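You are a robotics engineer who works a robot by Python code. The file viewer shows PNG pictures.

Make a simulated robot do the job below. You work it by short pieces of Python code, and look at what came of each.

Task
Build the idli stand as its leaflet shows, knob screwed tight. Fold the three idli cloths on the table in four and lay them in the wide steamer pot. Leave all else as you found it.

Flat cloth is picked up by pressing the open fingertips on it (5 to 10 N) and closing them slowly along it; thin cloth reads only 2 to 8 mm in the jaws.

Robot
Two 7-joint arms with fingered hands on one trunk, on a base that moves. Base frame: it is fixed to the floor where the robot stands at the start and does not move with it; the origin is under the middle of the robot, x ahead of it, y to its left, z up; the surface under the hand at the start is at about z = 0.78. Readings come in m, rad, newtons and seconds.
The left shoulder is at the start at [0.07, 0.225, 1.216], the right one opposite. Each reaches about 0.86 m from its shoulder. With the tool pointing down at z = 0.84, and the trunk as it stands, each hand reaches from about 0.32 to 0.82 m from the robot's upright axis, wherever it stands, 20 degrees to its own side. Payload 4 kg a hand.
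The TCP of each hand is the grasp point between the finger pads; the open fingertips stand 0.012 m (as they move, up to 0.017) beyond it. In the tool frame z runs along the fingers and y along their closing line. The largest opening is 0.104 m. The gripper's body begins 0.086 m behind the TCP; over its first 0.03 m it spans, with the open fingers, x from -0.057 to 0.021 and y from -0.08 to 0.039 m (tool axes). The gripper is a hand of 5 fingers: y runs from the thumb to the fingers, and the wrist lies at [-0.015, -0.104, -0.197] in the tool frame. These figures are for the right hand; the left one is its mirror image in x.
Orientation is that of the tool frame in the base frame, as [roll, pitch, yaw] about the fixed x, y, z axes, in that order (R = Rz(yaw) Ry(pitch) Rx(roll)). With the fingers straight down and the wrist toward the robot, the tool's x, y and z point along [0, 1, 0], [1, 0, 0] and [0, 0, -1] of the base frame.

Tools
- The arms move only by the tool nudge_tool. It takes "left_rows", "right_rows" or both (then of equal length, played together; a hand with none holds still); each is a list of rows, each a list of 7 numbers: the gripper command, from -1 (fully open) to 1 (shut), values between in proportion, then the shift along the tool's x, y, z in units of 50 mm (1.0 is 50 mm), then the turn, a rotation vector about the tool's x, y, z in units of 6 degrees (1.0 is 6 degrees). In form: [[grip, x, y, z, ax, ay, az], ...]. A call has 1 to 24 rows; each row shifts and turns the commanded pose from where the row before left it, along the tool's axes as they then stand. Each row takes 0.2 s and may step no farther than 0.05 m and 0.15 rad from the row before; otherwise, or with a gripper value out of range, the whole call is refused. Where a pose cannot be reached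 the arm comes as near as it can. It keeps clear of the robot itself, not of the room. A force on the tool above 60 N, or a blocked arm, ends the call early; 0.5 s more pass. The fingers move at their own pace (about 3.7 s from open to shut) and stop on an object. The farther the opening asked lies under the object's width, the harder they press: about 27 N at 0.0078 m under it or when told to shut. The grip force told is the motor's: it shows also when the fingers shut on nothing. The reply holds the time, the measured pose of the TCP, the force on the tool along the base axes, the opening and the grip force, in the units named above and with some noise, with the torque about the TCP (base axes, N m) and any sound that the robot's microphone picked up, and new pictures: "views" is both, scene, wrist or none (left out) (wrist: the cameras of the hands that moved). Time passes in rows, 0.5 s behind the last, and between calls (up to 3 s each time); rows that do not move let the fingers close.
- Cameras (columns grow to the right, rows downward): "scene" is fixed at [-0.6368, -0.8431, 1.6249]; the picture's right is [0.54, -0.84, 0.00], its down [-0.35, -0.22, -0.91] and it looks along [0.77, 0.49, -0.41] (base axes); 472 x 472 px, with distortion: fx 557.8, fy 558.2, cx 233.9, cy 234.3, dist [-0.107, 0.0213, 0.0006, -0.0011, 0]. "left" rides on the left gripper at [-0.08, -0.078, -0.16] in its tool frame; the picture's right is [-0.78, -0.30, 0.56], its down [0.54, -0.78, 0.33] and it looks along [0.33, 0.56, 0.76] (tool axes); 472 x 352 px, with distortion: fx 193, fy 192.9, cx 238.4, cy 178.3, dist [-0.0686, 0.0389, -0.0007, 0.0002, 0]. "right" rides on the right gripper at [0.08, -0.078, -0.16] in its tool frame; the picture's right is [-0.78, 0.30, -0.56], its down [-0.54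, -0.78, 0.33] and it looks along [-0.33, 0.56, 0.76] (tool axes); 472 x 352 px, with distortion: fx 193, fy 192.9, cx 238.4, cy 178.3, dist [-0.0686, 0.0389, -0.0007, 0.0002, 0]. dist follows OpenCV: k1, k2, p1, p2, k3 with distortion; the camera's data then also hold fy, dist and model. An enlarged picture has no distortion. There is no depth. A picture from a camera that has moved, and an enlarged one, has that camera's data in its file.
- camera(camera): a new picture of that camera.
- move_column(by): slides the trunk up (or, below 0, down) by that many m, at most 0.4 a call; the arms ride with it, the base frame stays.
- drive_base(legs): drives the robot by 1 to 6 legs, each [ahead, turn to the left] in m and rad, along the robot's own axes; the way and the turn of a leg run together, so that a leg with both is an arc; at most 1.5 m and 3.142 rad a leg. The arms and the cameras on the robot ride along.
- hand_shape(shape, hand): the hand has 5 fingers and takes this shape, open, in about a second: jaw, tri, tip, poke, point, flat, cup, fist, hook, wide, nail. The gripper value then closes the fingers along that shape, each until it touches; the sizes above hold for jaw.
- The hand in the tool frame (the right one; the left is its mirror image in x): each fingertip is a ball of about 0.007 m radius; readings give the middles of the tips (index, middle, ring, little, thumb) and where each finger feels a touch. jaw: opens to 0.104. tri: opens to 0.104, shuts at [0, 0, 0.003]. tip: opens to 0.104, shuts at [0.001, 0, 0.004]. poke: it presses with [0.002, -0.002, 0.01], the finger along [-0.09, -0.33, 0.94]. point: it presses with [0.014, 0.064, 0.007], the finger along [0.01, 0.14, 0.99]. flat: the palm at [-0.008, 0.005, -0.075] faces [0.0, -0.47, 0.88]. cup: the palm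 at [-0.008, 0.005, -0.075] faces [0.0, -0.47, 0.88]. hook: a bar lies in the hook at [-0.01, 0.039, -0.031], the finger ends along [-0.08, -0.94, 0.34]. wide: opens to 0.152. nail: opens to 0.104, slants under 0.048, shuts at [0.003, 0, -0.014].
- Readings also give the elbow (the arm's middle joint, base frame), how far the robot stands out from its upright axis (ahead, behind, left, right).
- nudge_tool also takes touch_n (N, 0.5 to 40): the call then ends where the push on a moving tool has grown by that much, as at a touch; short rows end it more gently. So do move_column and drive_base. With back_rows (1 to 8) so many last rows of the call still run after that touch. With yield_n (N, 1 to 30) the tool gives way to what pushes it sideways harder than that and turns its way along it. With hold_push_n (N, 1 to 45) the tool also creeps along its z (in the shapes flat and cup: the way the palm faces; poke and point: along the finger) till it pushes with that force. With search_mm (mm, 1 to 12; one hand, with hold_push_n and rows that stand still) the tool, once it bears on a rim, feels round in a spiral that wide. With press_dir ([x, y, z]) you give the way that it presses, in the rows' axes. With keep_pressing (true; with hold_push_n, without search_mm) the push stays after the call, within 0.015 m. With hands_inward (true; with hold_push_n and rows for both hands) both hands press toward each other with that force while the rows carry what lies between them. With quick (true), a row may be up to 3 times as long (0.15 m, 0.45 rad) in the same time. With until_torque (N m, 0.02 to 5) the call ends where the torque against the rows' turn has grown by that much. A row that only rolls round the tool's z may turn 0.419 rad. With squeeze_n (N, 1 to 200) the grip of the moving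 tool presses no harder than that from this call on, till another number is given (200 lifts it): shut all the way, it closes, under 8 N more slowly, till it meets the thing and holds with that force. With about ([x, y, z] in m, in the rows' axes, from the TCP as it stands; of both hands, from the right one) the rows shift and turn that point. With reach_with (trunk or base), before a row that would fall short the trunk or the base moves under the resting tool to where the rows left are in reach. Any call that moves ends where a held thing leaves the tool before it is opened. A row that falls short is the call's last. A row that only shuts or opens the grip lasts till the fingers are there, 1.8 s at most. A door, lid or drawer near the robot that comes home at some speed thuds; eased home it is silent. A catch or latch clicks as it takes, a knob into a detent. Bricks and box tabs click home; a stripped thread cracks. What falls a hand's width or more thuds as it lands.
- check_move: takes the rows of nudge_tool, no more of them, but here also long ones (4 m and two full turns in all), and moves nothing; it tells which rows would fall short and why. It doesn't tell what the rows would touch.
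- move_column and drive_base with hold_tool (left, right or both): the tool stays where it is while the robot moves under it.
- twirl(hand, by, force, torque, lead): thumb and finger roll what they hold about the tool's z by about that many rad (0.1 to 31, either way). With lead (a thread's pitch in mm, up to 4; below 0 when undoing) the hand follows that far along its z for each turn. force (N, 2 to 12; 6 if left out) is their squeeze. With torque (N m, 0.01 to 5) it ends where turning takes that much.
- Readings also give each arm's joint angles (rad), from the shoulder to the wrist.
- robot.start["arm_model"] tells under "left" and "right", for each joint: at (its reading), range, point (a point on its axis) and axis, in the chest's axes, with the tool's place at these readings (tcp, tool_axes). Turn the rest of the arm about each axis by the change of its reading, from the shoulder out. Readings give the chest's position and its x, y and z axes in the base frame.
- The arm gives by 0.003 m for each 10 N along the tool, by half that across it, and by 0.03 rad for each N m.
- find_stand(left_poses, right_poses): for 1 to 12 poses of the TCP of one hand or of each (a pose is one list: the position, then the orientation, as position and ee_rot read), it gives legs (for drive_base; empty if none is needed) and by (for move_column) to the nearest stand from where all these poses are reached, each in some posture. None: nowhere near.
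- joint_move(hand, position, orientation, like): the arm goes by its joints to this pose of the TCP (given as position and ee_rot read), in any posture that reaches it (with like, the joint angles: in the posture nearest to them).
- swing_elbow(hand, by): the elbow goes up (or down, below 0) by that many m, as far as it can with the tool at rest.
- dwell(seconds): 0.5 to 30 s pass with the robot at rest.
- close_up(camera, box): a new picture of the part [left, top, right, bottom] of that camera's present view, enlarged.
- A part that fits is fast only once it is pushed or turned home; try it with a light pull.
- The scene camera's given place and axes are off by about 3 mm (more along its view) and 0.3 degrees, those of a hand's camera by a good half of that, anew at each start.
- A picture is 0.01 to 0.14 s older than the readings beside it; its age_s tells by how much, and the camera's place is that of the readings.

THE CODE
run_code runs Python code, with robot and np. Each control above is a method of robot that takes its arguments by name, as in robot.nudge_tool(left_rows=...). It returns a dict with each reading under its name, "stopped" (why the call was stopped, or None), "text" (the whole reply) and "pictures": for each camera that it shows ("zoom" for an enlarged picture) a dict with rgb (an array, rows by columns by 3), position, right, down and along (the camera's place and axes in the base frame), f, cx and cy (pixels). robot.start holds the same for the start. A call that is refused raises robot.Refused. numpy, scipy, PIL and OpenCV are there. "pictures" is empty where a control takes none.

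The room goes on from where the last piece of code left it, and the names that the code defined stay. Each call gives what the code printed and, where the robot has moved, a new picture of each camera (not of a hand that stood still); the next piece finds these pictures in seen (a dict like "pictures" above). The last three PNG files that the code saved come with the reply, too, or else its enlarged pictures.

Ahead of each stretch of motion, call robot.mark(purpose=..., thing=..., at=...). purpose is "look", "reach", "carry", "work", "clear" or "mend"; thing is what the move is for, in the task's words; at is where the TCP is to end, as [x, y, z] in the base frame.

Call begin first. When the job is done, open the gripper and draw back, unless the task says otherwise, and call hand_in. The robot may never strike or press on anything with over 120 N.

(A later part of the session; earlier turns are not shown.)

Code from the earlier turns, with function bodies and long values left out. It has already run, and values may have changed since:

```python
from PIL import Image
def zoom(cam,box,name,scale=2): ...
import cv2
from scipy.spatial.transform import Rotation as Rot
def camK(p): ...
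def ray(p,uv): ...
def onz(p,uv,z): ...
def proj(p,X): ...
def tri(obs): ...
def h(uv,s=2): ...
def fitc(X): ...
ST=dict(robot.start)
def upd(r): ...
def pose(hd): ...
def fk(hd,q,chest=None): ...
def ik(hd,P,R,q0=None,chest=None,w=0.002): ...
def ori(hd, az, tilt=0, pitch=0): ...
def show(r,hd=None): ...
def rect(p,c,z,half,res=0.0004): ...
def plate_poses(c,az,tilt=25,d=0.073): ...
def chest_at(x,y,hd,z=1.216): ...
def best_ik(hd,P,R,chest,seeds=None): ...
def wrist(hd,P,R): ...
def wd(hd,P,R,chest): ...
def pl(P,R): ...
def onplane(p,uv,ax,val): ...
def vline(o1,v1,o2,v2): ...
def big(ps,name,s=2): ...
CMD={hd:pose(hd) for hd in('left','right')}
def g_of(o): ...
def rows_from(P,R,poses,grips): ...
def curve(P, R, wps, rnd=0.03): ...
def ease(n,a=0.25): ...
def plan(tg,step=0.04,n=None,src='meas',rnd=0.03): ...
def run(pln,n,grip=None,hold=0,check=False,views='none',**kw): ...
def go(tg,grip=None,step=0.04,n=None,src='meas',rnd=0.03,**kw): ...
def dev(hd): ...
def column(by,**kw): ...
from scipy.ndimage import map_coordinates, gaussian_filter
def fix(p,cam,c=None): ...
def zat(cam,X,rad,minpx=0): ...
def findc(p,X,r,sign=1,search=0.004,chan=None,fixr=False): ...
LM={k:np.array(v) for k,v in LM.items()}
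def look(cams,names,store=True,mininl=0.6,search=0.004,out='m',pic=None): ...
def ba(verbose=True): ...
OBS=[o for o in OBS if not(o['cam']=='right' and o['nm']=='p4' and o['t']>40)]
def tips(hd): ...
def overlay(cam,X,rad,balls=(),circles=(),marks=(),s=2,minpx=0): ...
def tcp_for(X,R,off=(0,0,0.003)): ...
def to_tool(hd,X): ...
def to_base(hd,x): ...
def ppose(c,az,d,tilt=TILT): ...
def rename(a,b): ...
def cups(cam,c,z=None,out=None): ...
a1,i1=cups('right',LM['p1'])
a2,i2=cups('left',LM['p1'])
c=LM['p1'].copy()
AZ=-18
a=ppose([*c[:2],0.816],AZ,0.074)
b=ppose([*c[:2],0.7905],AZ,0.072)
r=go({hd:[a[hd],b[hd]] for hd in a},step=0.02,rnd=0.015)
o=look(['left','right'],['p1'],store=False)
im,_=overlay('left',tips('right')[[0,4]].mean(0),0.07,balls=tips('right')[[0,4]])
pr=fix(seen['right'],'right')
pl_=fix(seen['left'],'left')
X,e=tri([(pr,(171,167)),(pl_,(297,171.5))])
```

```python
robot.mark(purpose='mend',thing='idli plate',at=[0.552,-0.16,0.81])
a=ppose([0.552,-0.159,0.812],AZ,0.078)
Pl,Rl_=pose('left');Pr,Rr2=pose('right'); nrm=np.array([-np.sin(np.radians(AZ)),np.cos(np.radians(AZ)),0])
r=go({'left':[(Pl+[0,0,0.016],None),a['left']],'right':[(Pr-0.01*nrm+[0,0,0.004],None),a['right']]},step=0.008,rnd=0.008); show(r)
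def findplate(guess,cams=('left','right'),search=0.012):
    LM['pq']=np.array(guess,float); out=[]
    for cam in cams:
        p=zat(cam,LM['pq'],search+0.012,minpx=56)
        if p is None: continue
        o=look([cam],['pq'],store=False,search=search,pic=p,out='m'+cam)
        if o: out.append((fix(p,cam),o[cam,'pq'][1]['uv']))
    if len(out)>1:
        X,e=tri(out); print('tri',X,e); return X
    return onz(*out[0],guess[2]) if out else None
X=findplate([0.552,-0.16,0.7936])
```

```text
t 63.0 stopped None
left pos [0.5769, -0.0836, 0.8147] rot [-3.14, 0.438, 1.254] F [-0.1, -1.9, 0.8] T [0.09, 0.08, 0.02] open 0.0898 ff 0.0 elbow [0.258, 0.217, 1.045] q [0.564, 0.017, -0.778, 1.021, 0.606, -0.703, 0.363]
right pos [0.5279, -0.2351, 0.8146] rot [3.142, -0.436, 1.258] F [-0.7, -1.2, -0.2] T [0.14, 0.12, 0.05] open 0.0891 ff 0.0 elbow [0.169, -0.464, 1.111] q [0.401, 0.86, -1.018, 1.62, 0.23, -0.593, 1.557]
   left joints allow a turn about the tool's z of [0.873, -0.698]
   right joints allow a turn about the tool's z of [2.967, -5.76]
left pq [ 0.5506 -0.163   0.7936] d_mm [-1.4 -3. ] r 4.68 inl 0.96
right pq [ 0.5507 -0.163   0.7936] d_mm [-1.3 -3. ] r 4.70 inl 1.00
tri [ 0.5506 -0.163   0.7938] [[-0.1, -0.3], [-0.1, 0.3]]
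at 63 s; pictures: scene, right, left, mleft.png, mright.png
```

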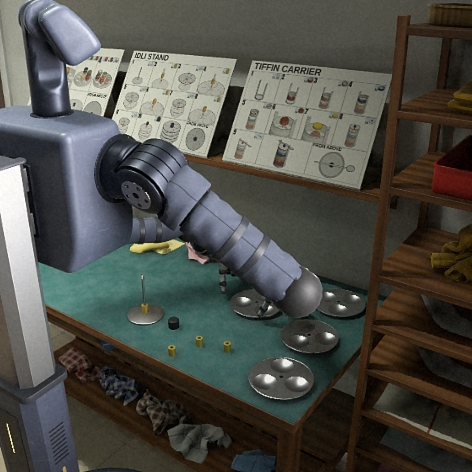

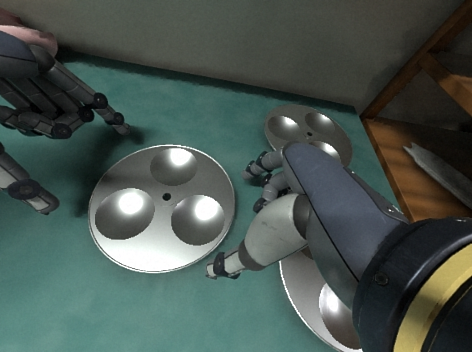

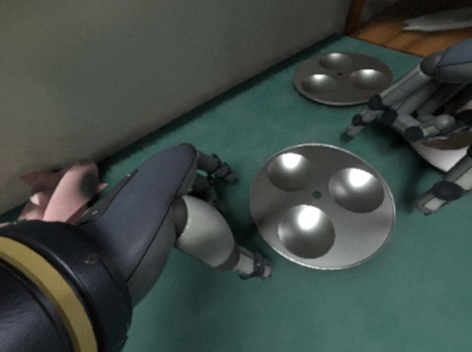

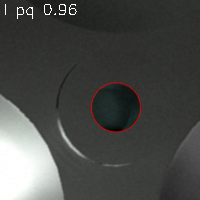

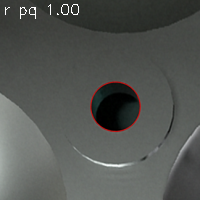

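```python
upd(robot.dwell(seconds=0.5))
X2=findplate(X,search=0.004)
assert np.linalg.norm(X2-X)<0.001
c=X2.copy(); LM['p1']=c
print(cups('right',c)[0],cups('left',c)[0])
robot.mark(purpose='reach',thing='idli plate',at=[float(c[0]),float(c[1]),0.79])
b=ppose([*c[:2],0.7897],AZ,0.072)
r=go({hd:[b[hd]] for hd in b},step=0.012); show(r)
for hd in b: print(hd,'err',pose(hd)[0]-b[hd][0],'radii',np.linalg.norm(tips(hd)[[0,4],:2]-c[:2],axis=1),'z',tips(hd)[[0,4],2],dev(hd))
X3=findplate(c,search=0.004)
im,_=overlay('right',tips('left')[[0,4]].mean(0),0.07,balls=tips('left')[[0,4]]); Image.fromarray(im).save('a.png')
im,_=overlay('left',tips('right')[[0,4]].mean(0),0.07,balls=tips('right')[[0,4]]); Image.fromarray(im).save('b.png')
```

```text
left pq [ 0.5505 -0.1629  0.7938] d_mm [-0.1  0.1] r 4.69 inl 0.94
right pq [ 0.5504 -0.1631  0.7938] d_mm [-0.2 -0.1] r 4.70 inl 1.00
tri [ 0.5506 -0.163   0.7934] [[0.1, 0.1], [0.1, -0.1]]
119.5 119.0
t 64.3 stopped None
left pos [0.5742, -0.0935, 0.7925] rot [3.14, 0.431, 1.263] F [0.0, -0.5, -0.3] T [-0.2, -0.13, -0.09] open 0.0898 ff 0.0 elbow [0.257, 0.202, 1.044] q [0.56, -0.026, -0.787, 0.929, 0.583, -0.632, 0.353]
right pos [0.5282, -0.2335, 0.7933] rot [3.14, -0.438, 1.259] F [-1.3, -0.4, 0.0] T [0.07, -0.11, 0.18] open 0.0891 ff 0.0 elbow [0.171, -0.456, 1.102] q [0.398, 0.826, -1.04, 1.552, 0.185, -0.55, 1.585]
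   left joints allow a turn about the tool's z of [0.175, -0.524]
   right joints allow a turn about the tool's z of [2.967, -2.269]
left err [ 0.0004 -0.0002 -0.0004] radii [0.0891 0.089 ] z [0.7891 0.7898] (array([-0.2, -0.3,  0.5]), array([-0.0001, -0.0007,  0.0024]))
right err [-0.0001 -0.0004  0.0004] radii [0.0896 0.0895] z [0.7894 0.7904] (array([-0.2,  0.9,  1.3]), array([ 0.0016, -0.0036, -0.0007]))
left pq [ 0.5504 -0.1629  0.7934] d_mm [-0.2  0.1] r 4.70 inl 0.99
right pq [ 0.5505 -0.163   0.7934] d_mm [-0.1  0.1] r 4.71 inl 1.00
tri [ 0.5504 -0.163   0.7934] [[-0.1, -0.3], [-0.1, 0.2]]
at 64 s; pictures: scene, right, left, mright.png, a.png, b.png
```

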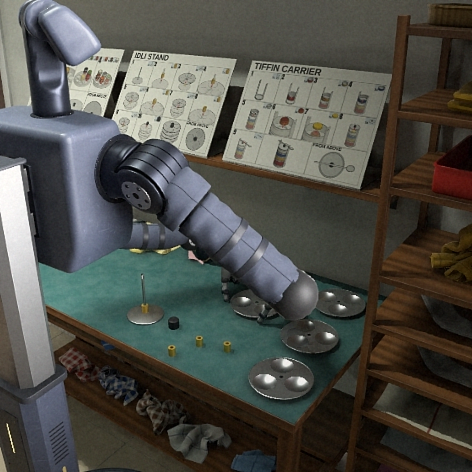

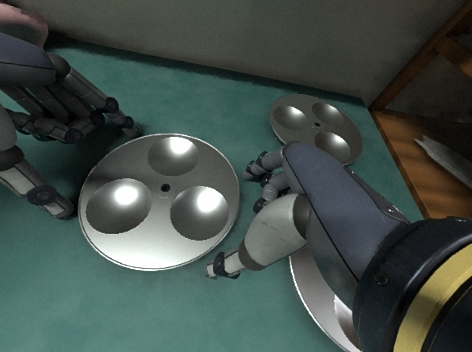

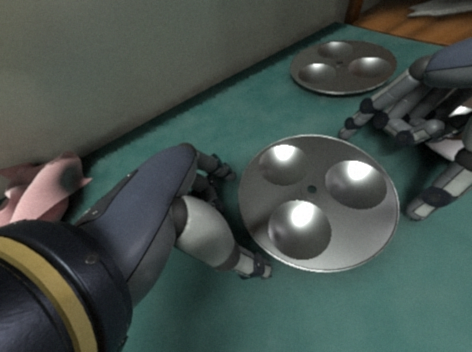

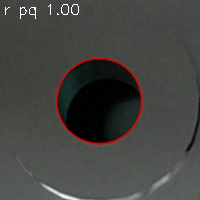

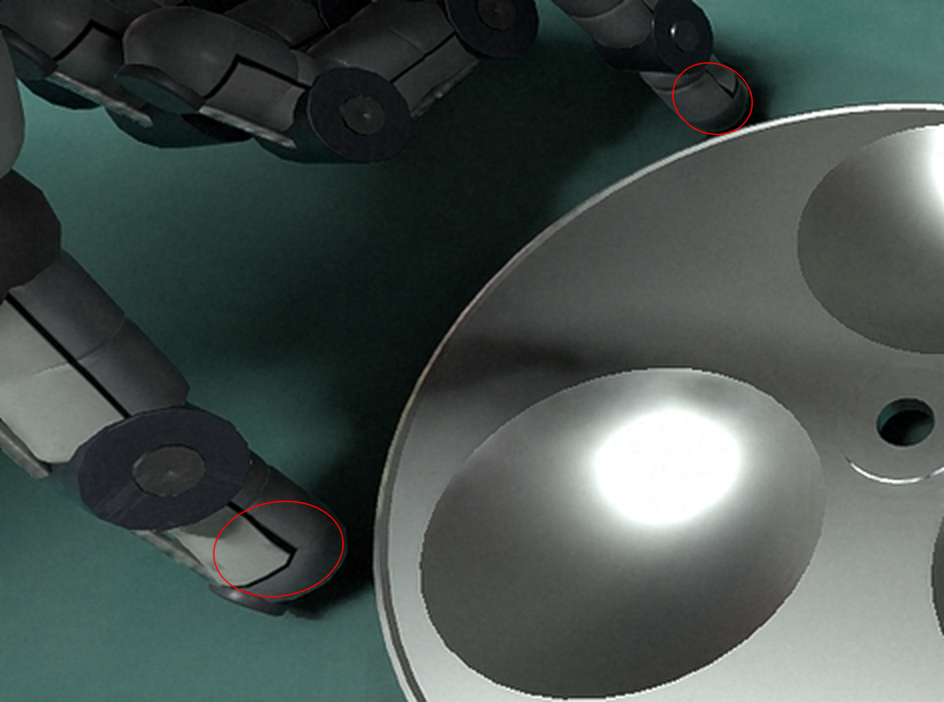

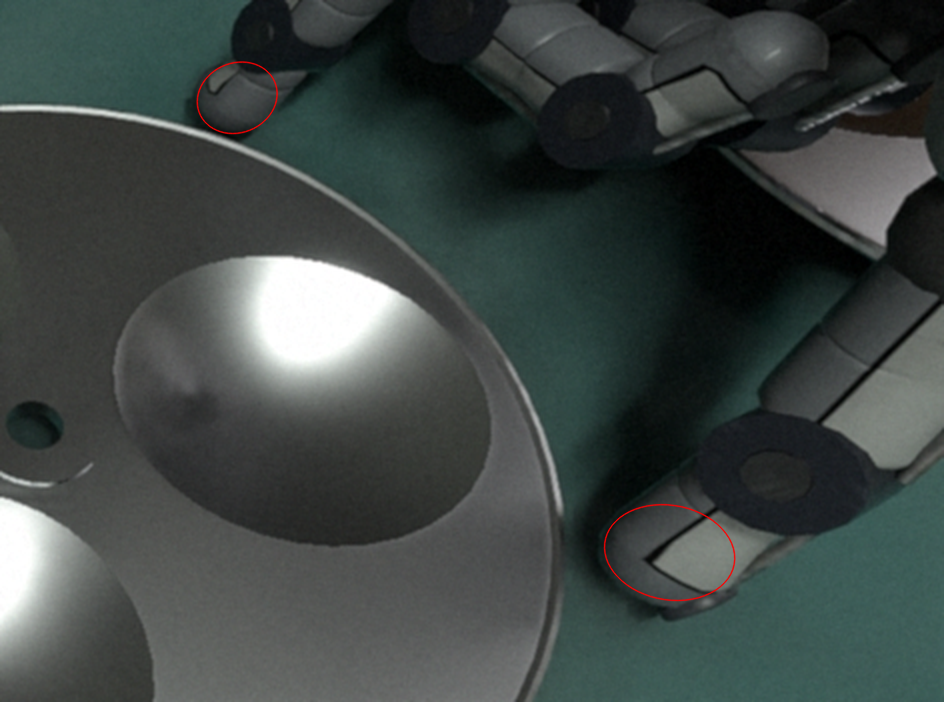

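```python
def nvec(az): return np.array([-np.sin(np.radians(az)),np.cos(np.radians(az)),0])
def inward(az,d,n=4,**kw):
    return go({'left':[(CMD['left'][0]-d*nvec(az),None)],'right':[(CMD['right'][0]+d*nvec(az),None)]},src='cmd',n=n,**kw)
r=inward(AZ,0.011,n=5,hold=2); show(r)
for hd in b: print(hd,'radii',np.linalg.norm(tips(hd)[[0,4],:2]-c[:2],axis=1),'z',tips(hd)[[0,4],2],dev(hd),np.array(r[hd+'_fingertips'])[[0,4]].tolist())
X3=findplate(c,search=0.004)
im,_=overlay('right',tips('left')[[0,4]].mean(0),0.07,balls=tips('left')[[0,4]]); Image.fromarray(im).save('a.png')
im,_=overlay('left',tips('right')[[0,4]].mean(0),0.07,balls=tips('right')[[0,4]]); Image.fromarray(im).save('b.png')
```

```text
t 65.8 stopped None
left pos [0.5705, -0.1034, 0.7926] rot [3.138, 0.431, 1.26] F [0.1, 0.6, 0.1] T [-0.29, -0.04, -0.33] open 0.0891 ff 0.0 elbow [0.263, 0.204, 1.048] q [0.588, -0.016, -0.878, 0.923, 0.588, -0.606, 0.442]
right pos [0.5321, -0.2233, 0.7931] rot [3.142, -0.436, 1.258] F [-2.3, -0.9, -0.7] T [0.1, -0.35, -0.05] open 0.0891 ff 0.1 elbow [0.175, -0.45, 1.097] q [0.408, 0.799, -1.04, 1.545, 0.182, -0.571, 1.58]
   left_mean force [0.36, -0.24, 0.16]
   left_touch [None, None, None, None, [-0.005, -0.0489, 0.005]]
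   right_mean force [-2.19, -0.8, -0.67]
   right_touch [None, None, None, None, [0.0043, -0.0475, 0.0048]]
   left joints allow a turn about the tool's z of [0.175, -0.524]
   right joints allow a turn about the tool's z of [2.967, -2.269]
left radii [0.0805 0.0811] z [0.7893 0.7898] (array([-0.5,  0.3,  0.6]), array([-0.0006, -0.0024,  0.0002])) [[-0.0005, 0.052, 0.0041], [0.0001, -0.0533, 0.0028]]
right radii [0.0814 0.0806] z [0.7891 0.7903] (array([0.3, 0.6, 1.1]), array([ 0.0003, -0.0013, -0.0008])) [[-0.0004, 0.0523, 0.0042], [0.0001, -0.0529, 0.0032]]
left pq [ 0.5503 -0.1631  0.7934] d_mm [-0.2 -0.1] r 4.70 inl 0.99
right pq [ 0.5505 -0.163   0.7934] d_mm [-0.1  0. ] r 4.72 inl 1.00
tri [ 0.5503 -0.163   0.7937] [[-0.1, -0.3], [-0.1, 0.3]]
at 66 s; pictures: scene, right, left, mright.png, a.png, b.png
```

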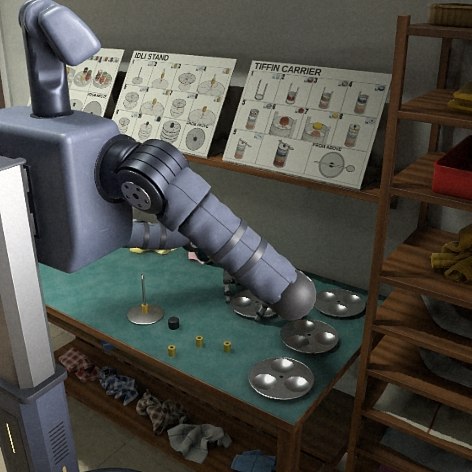

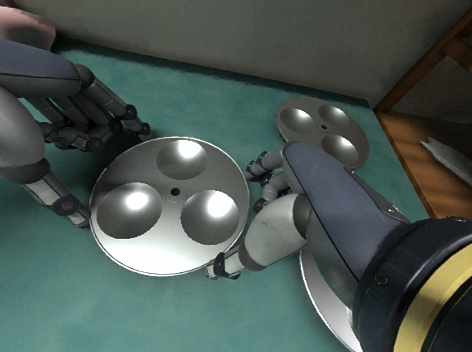

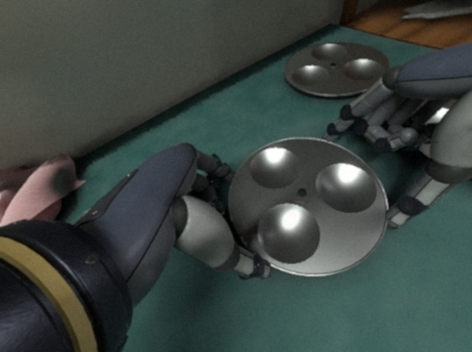

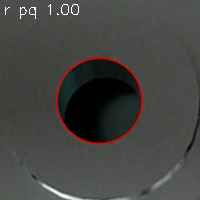

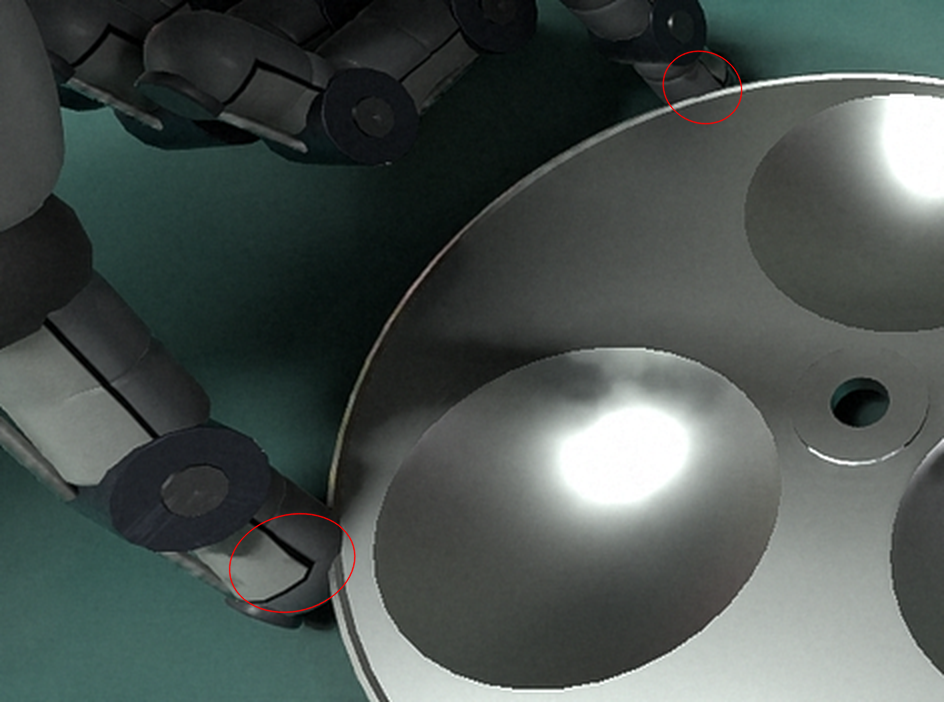

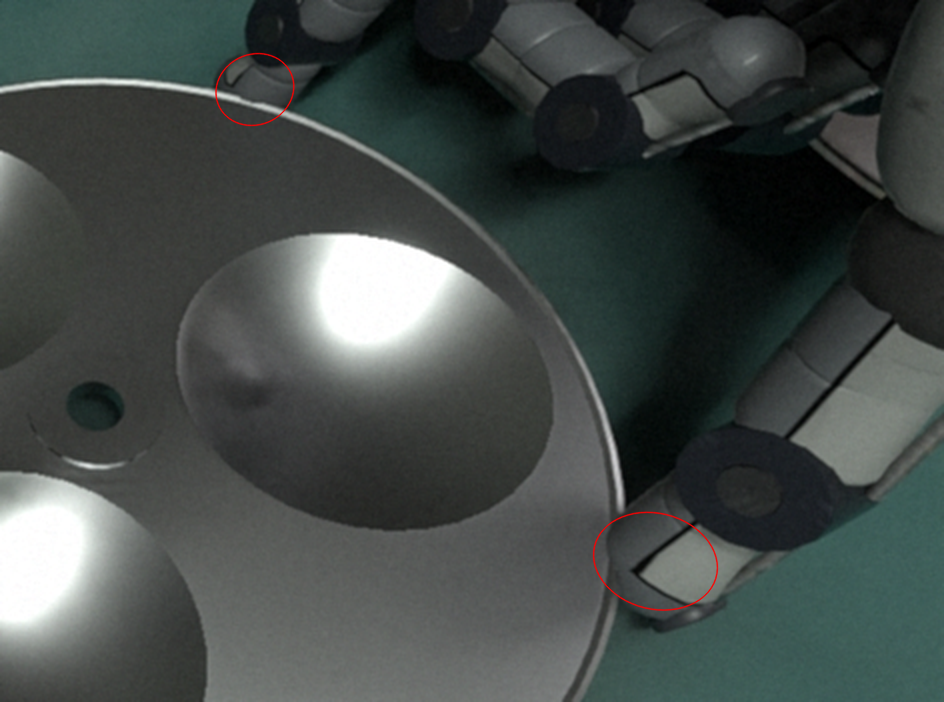

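```python
r=inward(AZ,0.0035,n=2,hold=2); show(r)
for hd in b: print(hd,'radii',np.linalg.norm(tips(hd)[[0,4],:2]-c[:2],axis=1),'z',tips(hd)[[0,4],2],dev(hd),np.array(r[hd+'_fingertips'])[[0,4]].tolist())
X3=findplate(c,search=0.004)
def touches(hd):
    t=ST.get(hd+'_touch') or []
    return [None if x is None else np.round(to_base(hd,x),4).tolist() for x in t]
print(touches('left'),touches('right'))
```

```text
t 67.1 stopped None
left pos [0.5704, -0.1058, 0.793] rot [3.138, 0.429, 1.26] F [1.5, 2.4, -0.2] T [-0.22, -0.01, -0.07] open 0.0904 ff 0.1 elbow [0.264, 0.202, 1.0489] q [0.588, -0.023, -0.876, 0.92, 0.581, -0.607, 0.445]
right pos [0.5332, -0.2208, 0.7938] rot [3.142, -0.436, 1.258] F [-1.8, -3.2, -0.3] T [-0.03, -0.23, -0.08] open 0.0917 ff 0.0 elbow [0.176, -0.448, 1.096] q [0.41, 0.794, -1.04, 1.546, 0.18, -0.579, 1.58]
   left_mean force [1.52, 2.02, -0.12]
   left_touch [[-0.0026, 0.0482, 0.0051], None, None, None, [-0.0037, -0.05, 0.0045]]
   right_mean force [-1.7, -2.9, -0.62]
   right_touch [[0.0041, 0.0502, 0.0057], None, None, None, [0.004, -0.049, 0.005]]
   left joints allow a turn about the tool's z of [0.175, -0.524]
   right joints allow a turn about the tool's z of [2.967, -2.269]
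left radii [0.0801 0.0798] z [0.7883 0.7898] (array([0.5, 1.2, 1. ]), array([ 0.0013, -0.003 ,  0.0002])) [[0.001, 0.0522, 0.0049], [0.0009, -0.0539, 0.0029]]
right radii [0.0797 0.0799] z [0.7901 0.7902] (array([ 0.3, -0.2,  1.8]), array([ 0.0003, -0.0013, -0.0008])) [[0.0003, 0.0532, 0.0042], [-0.0016, -0.0536, 0.0033]]
left pq [ 0.5519 -0.1634  0.7934] d_mm [ 1.3 -0.3] r 4.70 inl 0.96
right pq [ 0.5521 -0.1631  0.7934] d_mm [ 1.5 -0. ] r 4.72 inl 1.00
tri [ 0.5517 -0.1632  0.794 ] [[-0.1, -0.3], [-0.1, 0.3]]
[[0.615, -0.1247, 0.7896], None, None, None, [0.5212, -0.0956, 0.7903]] [[0.5828, -0.2304, 0.7903], None, None, None, [0.4883, -0.2003, 0.791]]
at 67 s; pictures: scene, mleft.png, mright.png
```

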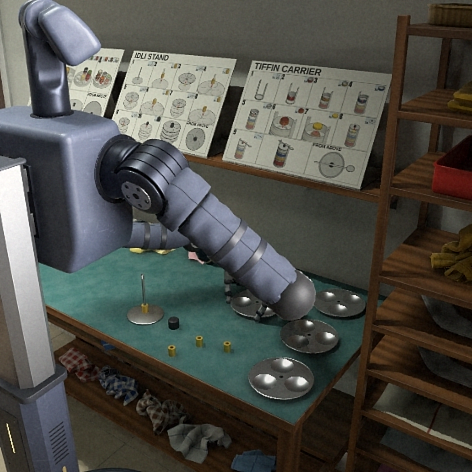

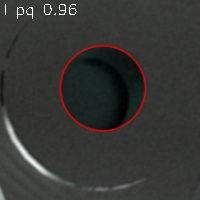

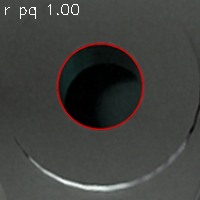

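```python
r=inward(AZ,0.003,n=2,hold=1); show(r); print(touches('left'),touches('right'))
robot.mark(purpose='carry',thing='idli plate',at=[*map(float,LM['rod'][:2]),0.818])
def rigid(c0,path,step=0.03,rnd=0.03,n=None,**kw):
    # path: list of (centre, total yaw change deg); moves both commanded poses rigidly about c0
    c0=np.array(c0,float); wps=[(np.array(p,float),Rot.from_euler('z',a,degrees=True).as_matrix() if np.ndim(a)==0 else a) for p,a in path]
    f,L=curve(c0,np.eye(3),wps,rnd)
    if n is None:
        n=1
        while np.diff(np.r_[0,ease(n)]).max()*L>step: n+=1
    T=[f(u) for u in ease(n)]
    pln={hd:(*CMD[hd],[(p+Q@(CMD[hd][0]-c0),Q@CMD[hd][1]) for p,Q in T]) for hd in CMD}
    return run(pln,n,**kw)
r=rigid(X3,[(X3+[0,0,0.03],0)],step=0.01); show(r); print(touches('left'),touches('right'))
X4=findplate(X3+[0,0,0.03],search=0.005)
az,i1=cups('right',X4,X4[2]-0.001); az2,i2=cups('left',X4,X4[2]-0.001); print(az,az2); Image.fromarray(np.hstack([i1,i2])).save('a.png')
```

```text
t 68.2 stopped None
left pos [0.5704, -0.1063, 0.7934] rot [3.14, 0.428, 1.263] F [1.6, 7.2, 1.9] T [-0.11, -0.06, -0.12] open 0.0898 ff 3.6 elbow [0.267, 0.204, 1.051] q [0.602, -0.016, -0.909, 0.918, 0.586, -0.6, 0.476]
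right pos [0.5332, -0.2206, 0.7934] rot [3.14, -0.431, 1.257] F [-2.8, -7.1, -0.2] T [-0.01, -0.15, 0.01] open 0.0901 ff 0.0 elbow [0.177, -0.447, 1.096] q [0.41, 0.791, -1.038, 1.545, 0.178, -0.583, 1.578]
   left_touch [[-0.0029, 0.0428, -0.0007], None, None, None, [-0.0007, -0.0447, -0.0003]]
   right_touch [[0.0031, 0.0501, 0.0052], None, None, None, [0.0012, -0.0496, 0.0034]]
   left joints allow a turn about the tool's z of [0.175, -0.524]
   right joints allow a turn about the tool's z of [2.967, -2.269]
[[0.6105, -0.1215, 0.7953], None, None, None, [0.5276, -0.0933, 0.7939]] [[0.5824, -0.2314, 0.79], None, None, None, [0.4868, -0.2029, 0.7907]]
STOPPED stopped in row 4 (left hand): the held thing left the tool; the commanded pose is now the measured one
t 69.6 stopped stopped in row 4 (left hand): the held thing left the tool; the commanded pose is now the measured one
left pos [0.5702, -0.1094, 0.8229] rot [3.138, 0.429, 1.267] F [1.8, 0.3, -2.2] T [-0.31, -0.02, 0.1] open 0.0931 ff 0.0 elbow [0.266, 0.213, 1.05] q [0.597, 0.01, -0.892, 1.044, 0.536, -0.695, 0.543]
right pos [0.5324, -0.2165, 0.8228] rot [3.141, -0.435, 1.265] F [-2.3, -2.9, -1.1] T [0.12, 0.0, 0.17] open 0.0907 ff 0.0 elbow [0.177, -0.458, 1.1071] q [0.431, 0.834, -1.033, 1.644, 0.23, -0.648, 1.557]
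   left_touch [[-0.0033, 0.0429, -0.0021], None, None, None, None]
   right_touch [None, None, None, None, [0.0005, -0.052, 0.003]]
   left joints allow a turn about the tool's z of [0.349, -0.524]
   right joints allow a turn about the tool's z of [2.793, -5.76]
   stopped in row 4 (left hand) the held thing left the tool; the commanded pose is now the measured one
[[0.6105, -0.1242, 0.8263], None, None, None, None] [None, None, None, None, [0.4833, -0.1992, 0.8203]]
Traceback (most recent call last):
  File "code32", line 16, in <module>
    az,i1=cups('right',X4,X4[2]-0.001); az2,i2=cups('left',X4,X4[2]-0.001); print(az,az2); Image.fromarray(np.hstack([i1,i2])).save('a.png')
                          ~~^^^
TypeError: 'NoneType' object is not subscriptable
at 70 s; pictures: scene, right, left, mleft.png, mright.png
```

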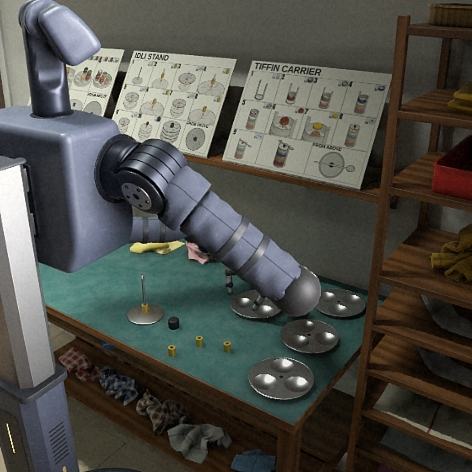

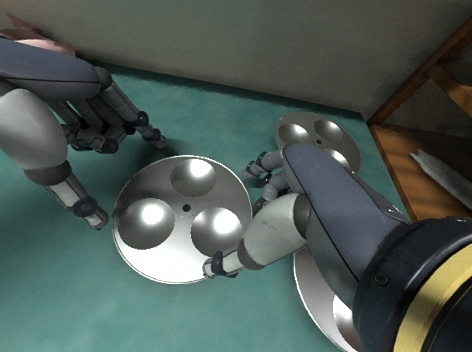

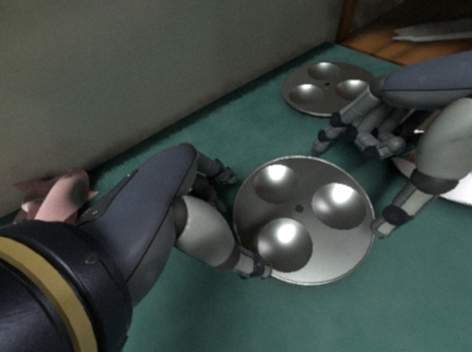

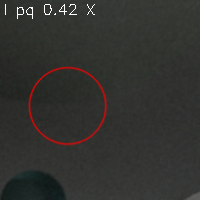

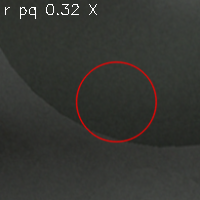

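```python
print(r['text'])
pr=fix(seen['right'],'right'); pl_=fix(seen['left'],'left')
X,e=tri([(pr,(186,208)),(pl_,(299,208))]); print(X,e)
X=findplate([X[0],X[1],0.7936],search=0.005)
im,qa=overlay('right',tips('left')[[0,4]].mean(0)+[0,0.015,0.03],0.08,balls=tips('left')[[0,4]]); Image.fromarray(im).save('a.png')
im,qb=overlay('left',tips('left')[[0,4]].mean(0)+[0,0.01,0.02],0.07,balls=tips('left')[[0,4]]); Image.fromarray(im).save('b.png')
im,qc=overlay('scene',[0.53,-0.16,0.83],0.1,balls=list(tips('left')[[0,4]])+list(tips('right')[[0,4]])); Image.fromarray(im).save('c.png')
```

```text
time_s: 69.6
left_position: [0.5702, -0.1094, 0.8229]
left_ee_rot: [3.138, 0.429, 1.267]
left_contact_force: [1.8, 0.3, -2.2]
left_torque: [-0.31, -0.02, 0.1]
left_opening: 0.0931
left_finger_force: 0.0
left_shape: tip
left_fingertips: [[0.0005, 0.0502, 0.0036], [0.0084, -0.0034, -0.0513], [0.0254, -0.0067, -0.0593], [0.037, -0.008, -0.0651], [-0.0003, -0.051, 0.0036]]
left_touch: [[-0.0033, 0.0429, -0.0021], -, -, -, -]
left_joint angles: [0.597, 0.01, -0.892, 1.044, 0.536, -0.695, 0.543]
left_elbow: [0.266, 0.213, 1.05]
right_position: [0.5324, -0.2165, 0.8228]
right_ee_rot: [3.141, -0.435, 1.265]
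right_contact_force: [-2.3, -2.9, -1.1]
right_torque: [0.12, 0.0, 0.17]
right_opening: 0.0907
right_finger_force: 0.0
right_shape: tip
right_fingertips: [[-0.0002, 0.0493, 0.0043], [-0.0086, -0.0041, -0.0467], [-0.0233, -0.0072, -0.0578], [-0.0357, -0.0082, -0.0622], [-0.0032, -0.0564, 0.0026]]
right_touch: [-, -, -, -, [0.0005, -0.052, 0.003]]
right_joint angles: [0.431, 0.834, -1.033, 1.644, 0.23, -0.648, 1.557]
right_elbow: [0.177, -0.458, 1.1071]
left joints allow a turn about the tool's z of: [0.349, -0.524]
right joints allow a turn about the tool's z of: [2.793, -5.76]
trunk travel left (down, up): [-0.811, 0.129]
robot x, y, heading: [0.0019, -0.0034, -0.0]
stands out: [0.63, 0.27, 0.31, 0.54]
chest position: [0.0004, -0.0003, 1.3158]
chest axes: [[1.0, 0.0, -0.0003], [0.0, 1.0, 0.0002], [0.0003, -0.0002, 1.0]]
stopped in row 4 (left hand): the held thing left the tool; the commanded pose is now the measured one
[ 0.547  -0.1657  0.7947] [[0.2, -0.4], [0.2, 0.4]]
left pq [ 0.547  -0.1659  0.7936] d_mm [ 0.1 -0.2] r 4.68 inl 1.00
right pq [ 0.547  -0.1661  0.7936] d_mm [ 0.  -0.3] r 4.71 inl 1.00
tri [ 0.5472 -0.166   0.7932] [[-0.0, -0.1], [-0.0, 0.1]]
at 70 s; pictures: a.png, b.png, c.png
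```

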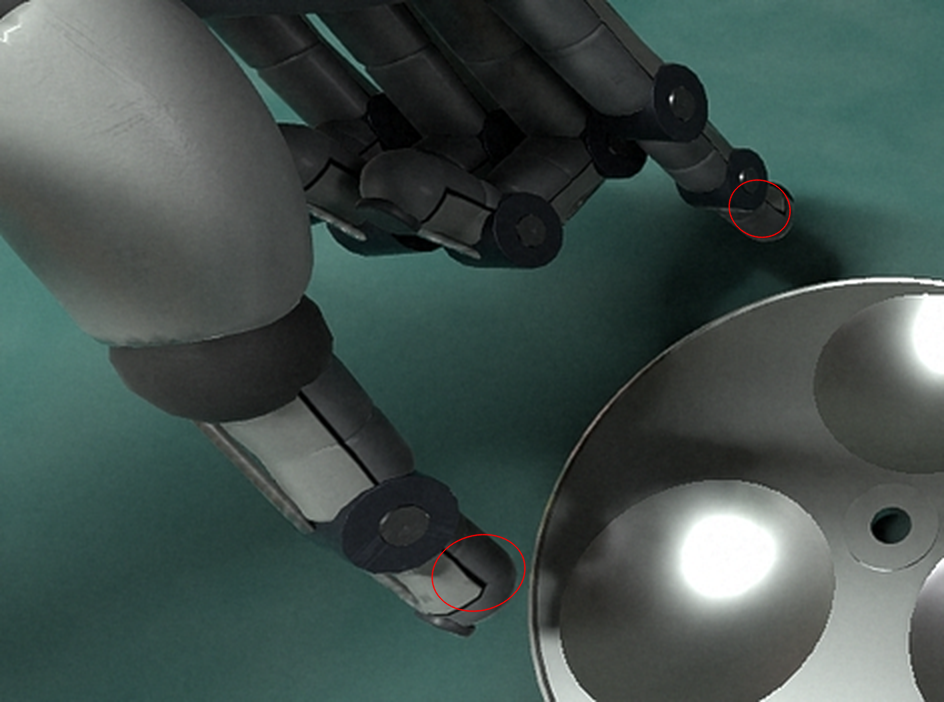

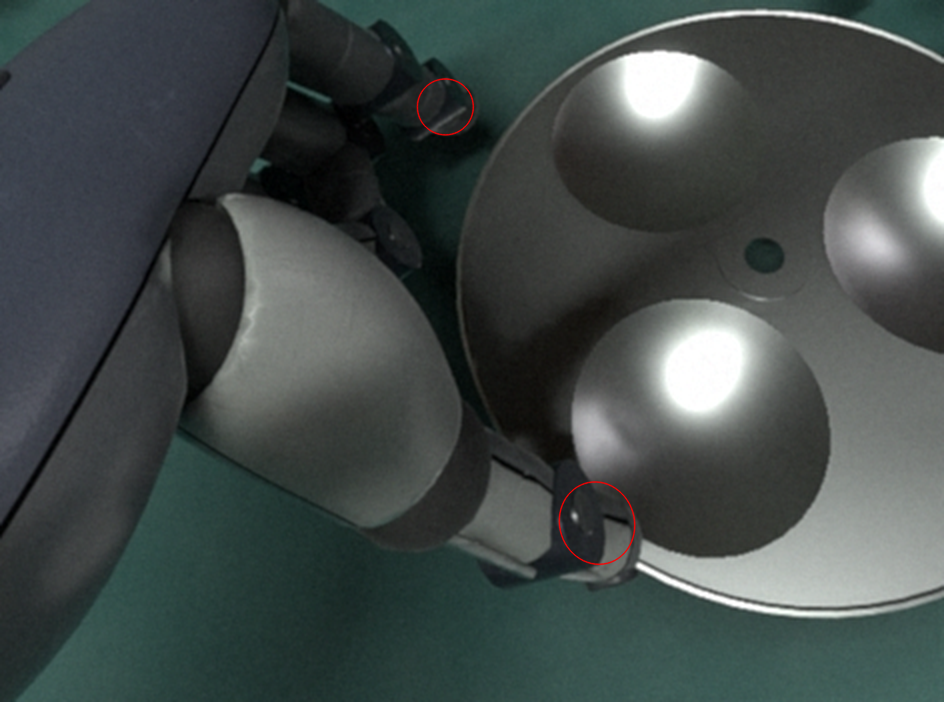

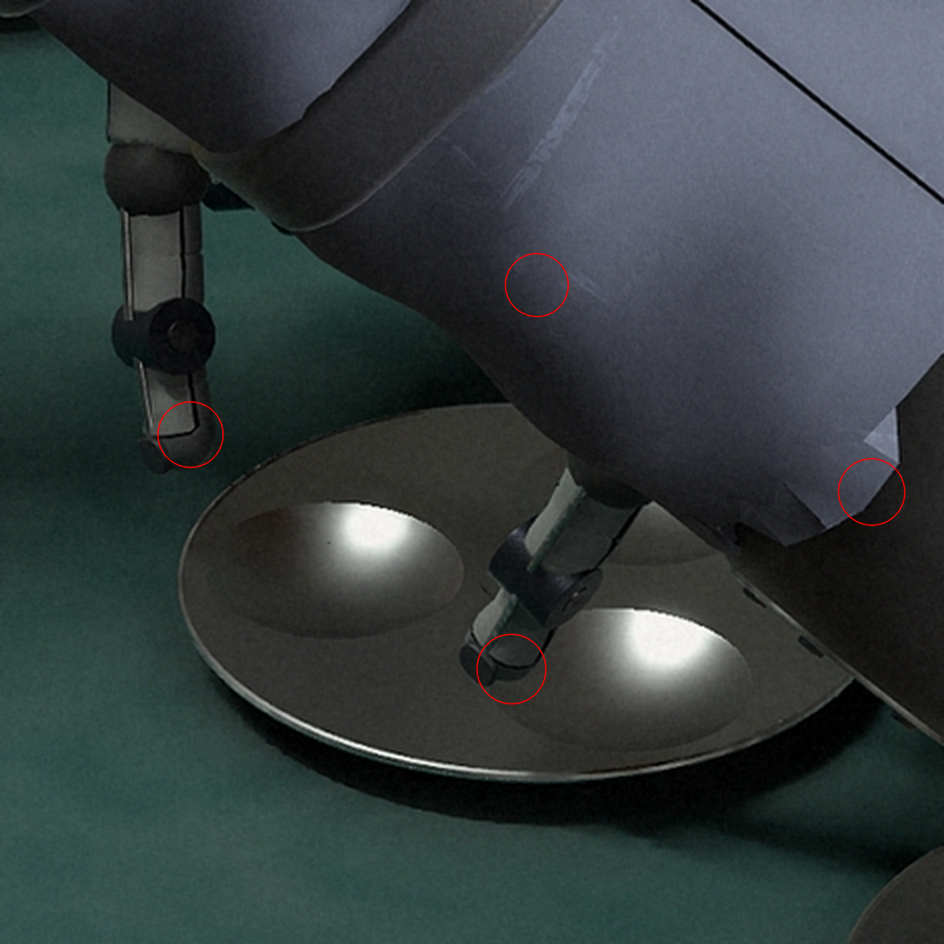

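```python
def snap(cam,X,rad,minpx=40): return zat(cam,X,rad,minpx)
big([snap('right',tips('left')[0]+[0,0.003,0.008],0.025),snap('left',tips('left')[0]+[0,0.003,0.008],0.025)],'a',1)
big([snap('left',tips('right')[0]+[0,-0.003,0.008],0.025),snap('right',tips('right')[0]+[0,-0.003,0.008],0.025)],'b',1)
big([snap('scene',LM['p3']+[-0.06,-0.03,0],0.03,50),snap('right',X+[-0.07,0.02,0],0.02)],'c',1)
```

```text
at 70 s; pictures: a.png, b.png, c.png
```

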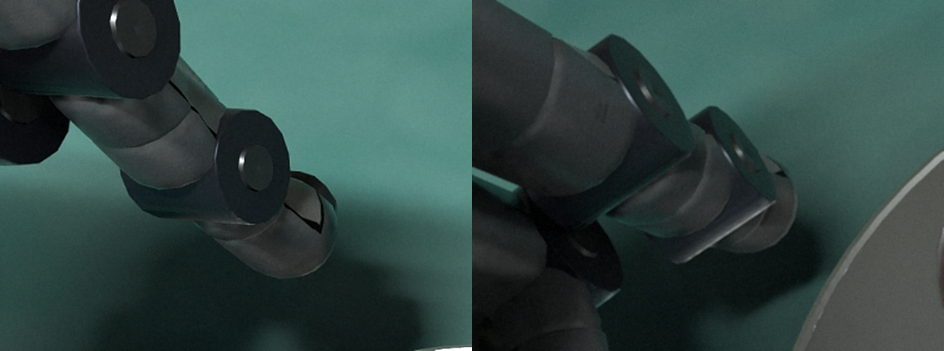

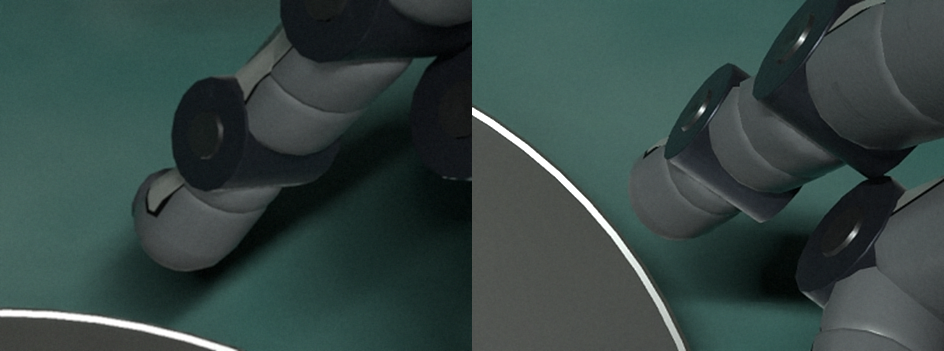

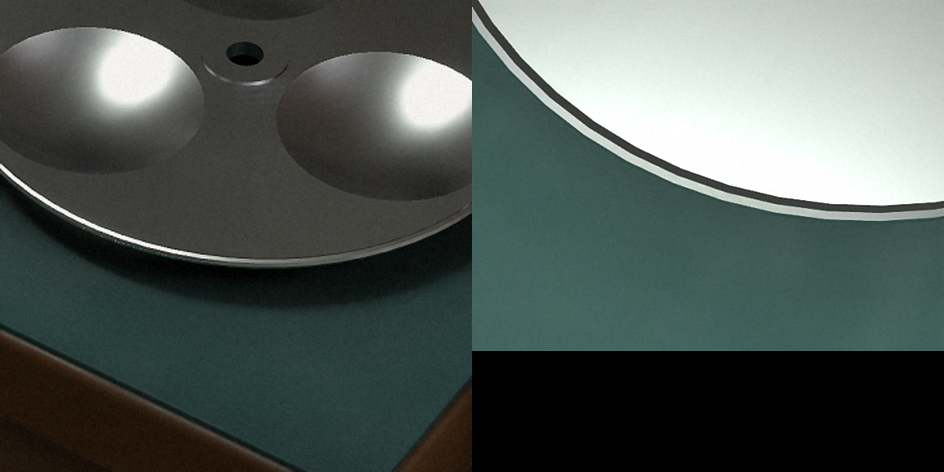

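```python
HIST=[]
def upd(r):
    for k in list(ST):
        if k.endswith('_touch'): del ST[k]
    for k,v in r.items():
        if k!='pictures': ST[k]=v
    HIST.append({k:v for k,v in r.items() if k!='pictures'}); return r
c=X.copy(); LM['p1']=c; print('cups',cups('right',c,c[2]-0.001)[0])
robot.mark(purpose='mend',thing='idli plate',at=[float(c[0]),float(c[1]),0.79])
OP=0.062
a=ppose([*c[:2],0.812],AZ,0.079,20); b=ppose([*c[:2],0.7885],AZ,0.079,20)
r=go({hd:[a[hd],b[hd]] for hd in a},grip={'left':g_of(OP),'right':g_of(OP)},step=0.012,rnd=0.01,hold=1); show(r)
def rep(c):
    for hd in('left','right'):
        T=tips(hd)[[0,4]]
        print(hd,'F',ST[hd+'_contact_force'],'op',ST[hd+'_opening'],'ff',ST[hd+'_finger_force'],'radii',np.linalg.norm(T[:,:2]-c[:2],axis=1),'z',T[:,2],'dev',dev(hd)[0],'tips',np.array(ST[hd+'_fingertips'])[[0,4]].tolist())
        print('    touch',[(round(float(np.linalg.norm(np.array(t[:2])-c[:2])),4),t[2]) if t else None for t in touches(hd)])
rep(c)
for hd in b: print(hd,pose(hd)[0]-b[hd][0])
```

```text
cups 116.5
t 72.2 stopped None
left pos [0.5725, -0.0899, 0.7923] rot [3.142, 0.349, 1.26] F [-0.6, -1.0, 1.3] T [0.07, 0.04, 0.2] open 0.0624 ff 0.0 elbow [0.266, 0.211, 1.05] q [0.597, 0.005, -0.911, 0.963, 0.492, -0.656, 0.513]
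right pos [0.5228, -0.2424, 0.7925] rot [-3.136, -0.353, 1.257] F [-1.1, -0.6, 1.6] T [0.29, 0.0, 0.15] open 0.0637 ff 0.1 elbow [0.172, -0.457, 1.103] q [0.405, 0.829, -1.04, 1.578, 0.199, -0.644, 1.531]
   left_touch [[0.005, 0.0404, 0.0113], None, None, None, [0.0042, -0.0428, 0.0108]]
   right_touch [[-0.0046, 0.0409, 0.0111], None, None, None, [-0.0053, -0.0431, 0.0115]]
   left joints allow a turn about the tool's z of [0.349, -0.524]
   right joints allow a turn about the tool's z of [2.967, -5.76]
left F [-0.6, -1.0, 1.3] op 0.0624 ff 0.0 radii [0.0881 0.0877] z [0.7881 0.7893] dev [0.1 0.  0.5] tips [[0.0006, 0.0374, 0.0042], [-0.0001, -0.0387, 0.0032]]
    touch [(0.0909, 0.78), None, None, None, (0.0907, 0.7807)]
right F [-1.1, -0.6, 1.6] op 0.0637 ff 0.1 radii [0.0882 0.0871] z [0.7888 0.7906] dev [-0.   0.1  0.7] tips [[-0.0002, 0.0388, 0.0037], [0.0012, -0.0389, 0.0027]]
    touch [(0.0905, 0.7803), None, None, None, (0.0918, 0.7801)]
left [0.0001 0.     0.0005]
right [-0.      0.0001  0.0007]
at 72 s; pictures: scene, right, left, 345_zoom.png
```

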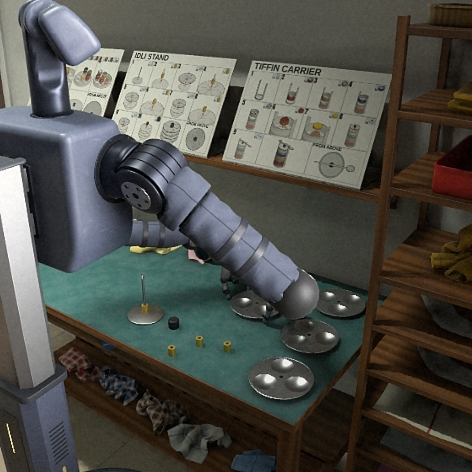

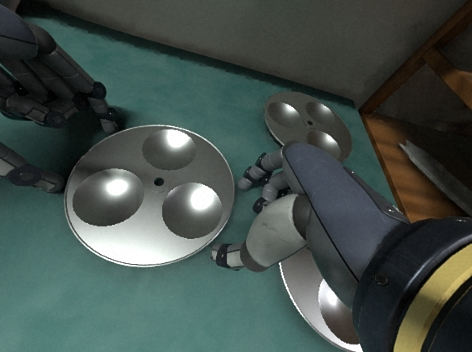

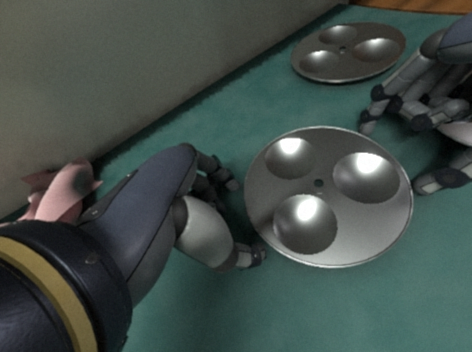

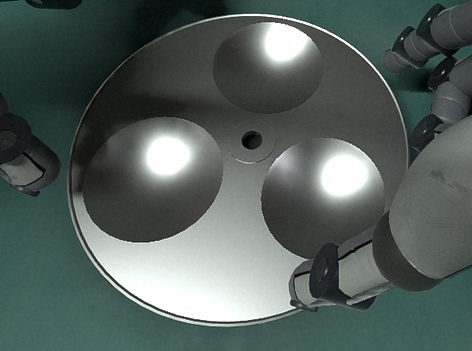

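```python
w=[ppose([*c[:2],0.7885],AZ,d,t) for d,t in[(0.0695,20),(0.0665,31),(0.063,42)]]
pln,n=plan({hd:[x[hd] for x in w] for hd in w[0]},src='cmd',n=10,rnd=0.002)
run(pln,n,check=True)
r=run(pln,n,hold=2); rep(c)
X1=findplate(c+[0,0,0.003],search=0.005)
im,_=overlay('right',tips('left')[[0,4]].mean(0)+[0,0.03,0.02],0.09,balls=tips('left')[[0,4]]); Image.fromarray(im).save('a.png')
im,_=overlay('left',tips('right')[[0,4]].mean(0)+[0,-0.03,0.02],0.09,balls=tips('right')[[0,4]]); Image.fromarray(im).save('b.png')
```

```text
every row is in reach
left fingertips at the last pose, as now bent (base frame): [[0.602, -0.118, 0.788], [0.576, -0.066, 0.82], [0.578, -0.049, 0.815], [0.581, -0.037, 0.813], [0.53, -0.094, 0.789]]
right fingertips at the last pose, as now bent (base frame): [[0.564, -0.237, 0.788], [0.512, -0.263, 0.82], [0.504, -0.278, 0.816], [0.499, -0.291, 0.813], [0.491, -0.213, 0.79]]
left F [-1.6, -0.1, 0.9] op 0.0634 ff 0.0 radii [0.0734 0.0749] z [0.7885 0.7894] dev [-0.5  0.4  0.5] tips [[0.0002, 0.0378, 0.0041], [-0.0009, -0.0413, 0.0037]]
    touch [(0.0739, 0.7806), None, None, None, (0.0748, 0.7827)]
right F [-1.3, -0.7, 2.8] op 0.0601 ff 0.8 radii [0.0724 0.0725] z [0.7891 0.7898] dev [-0.   0.6  1.1] tips [[0.0002, 0.0375, 0.0043], [-0.0003, -0.0361, 0.003]]
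    touch [None, None, None, (0.1306, 0.7888), (0.0718, 0.7866)]
at 75 s; pictures: scene, right, left, mright.png, a.png, b.png
```

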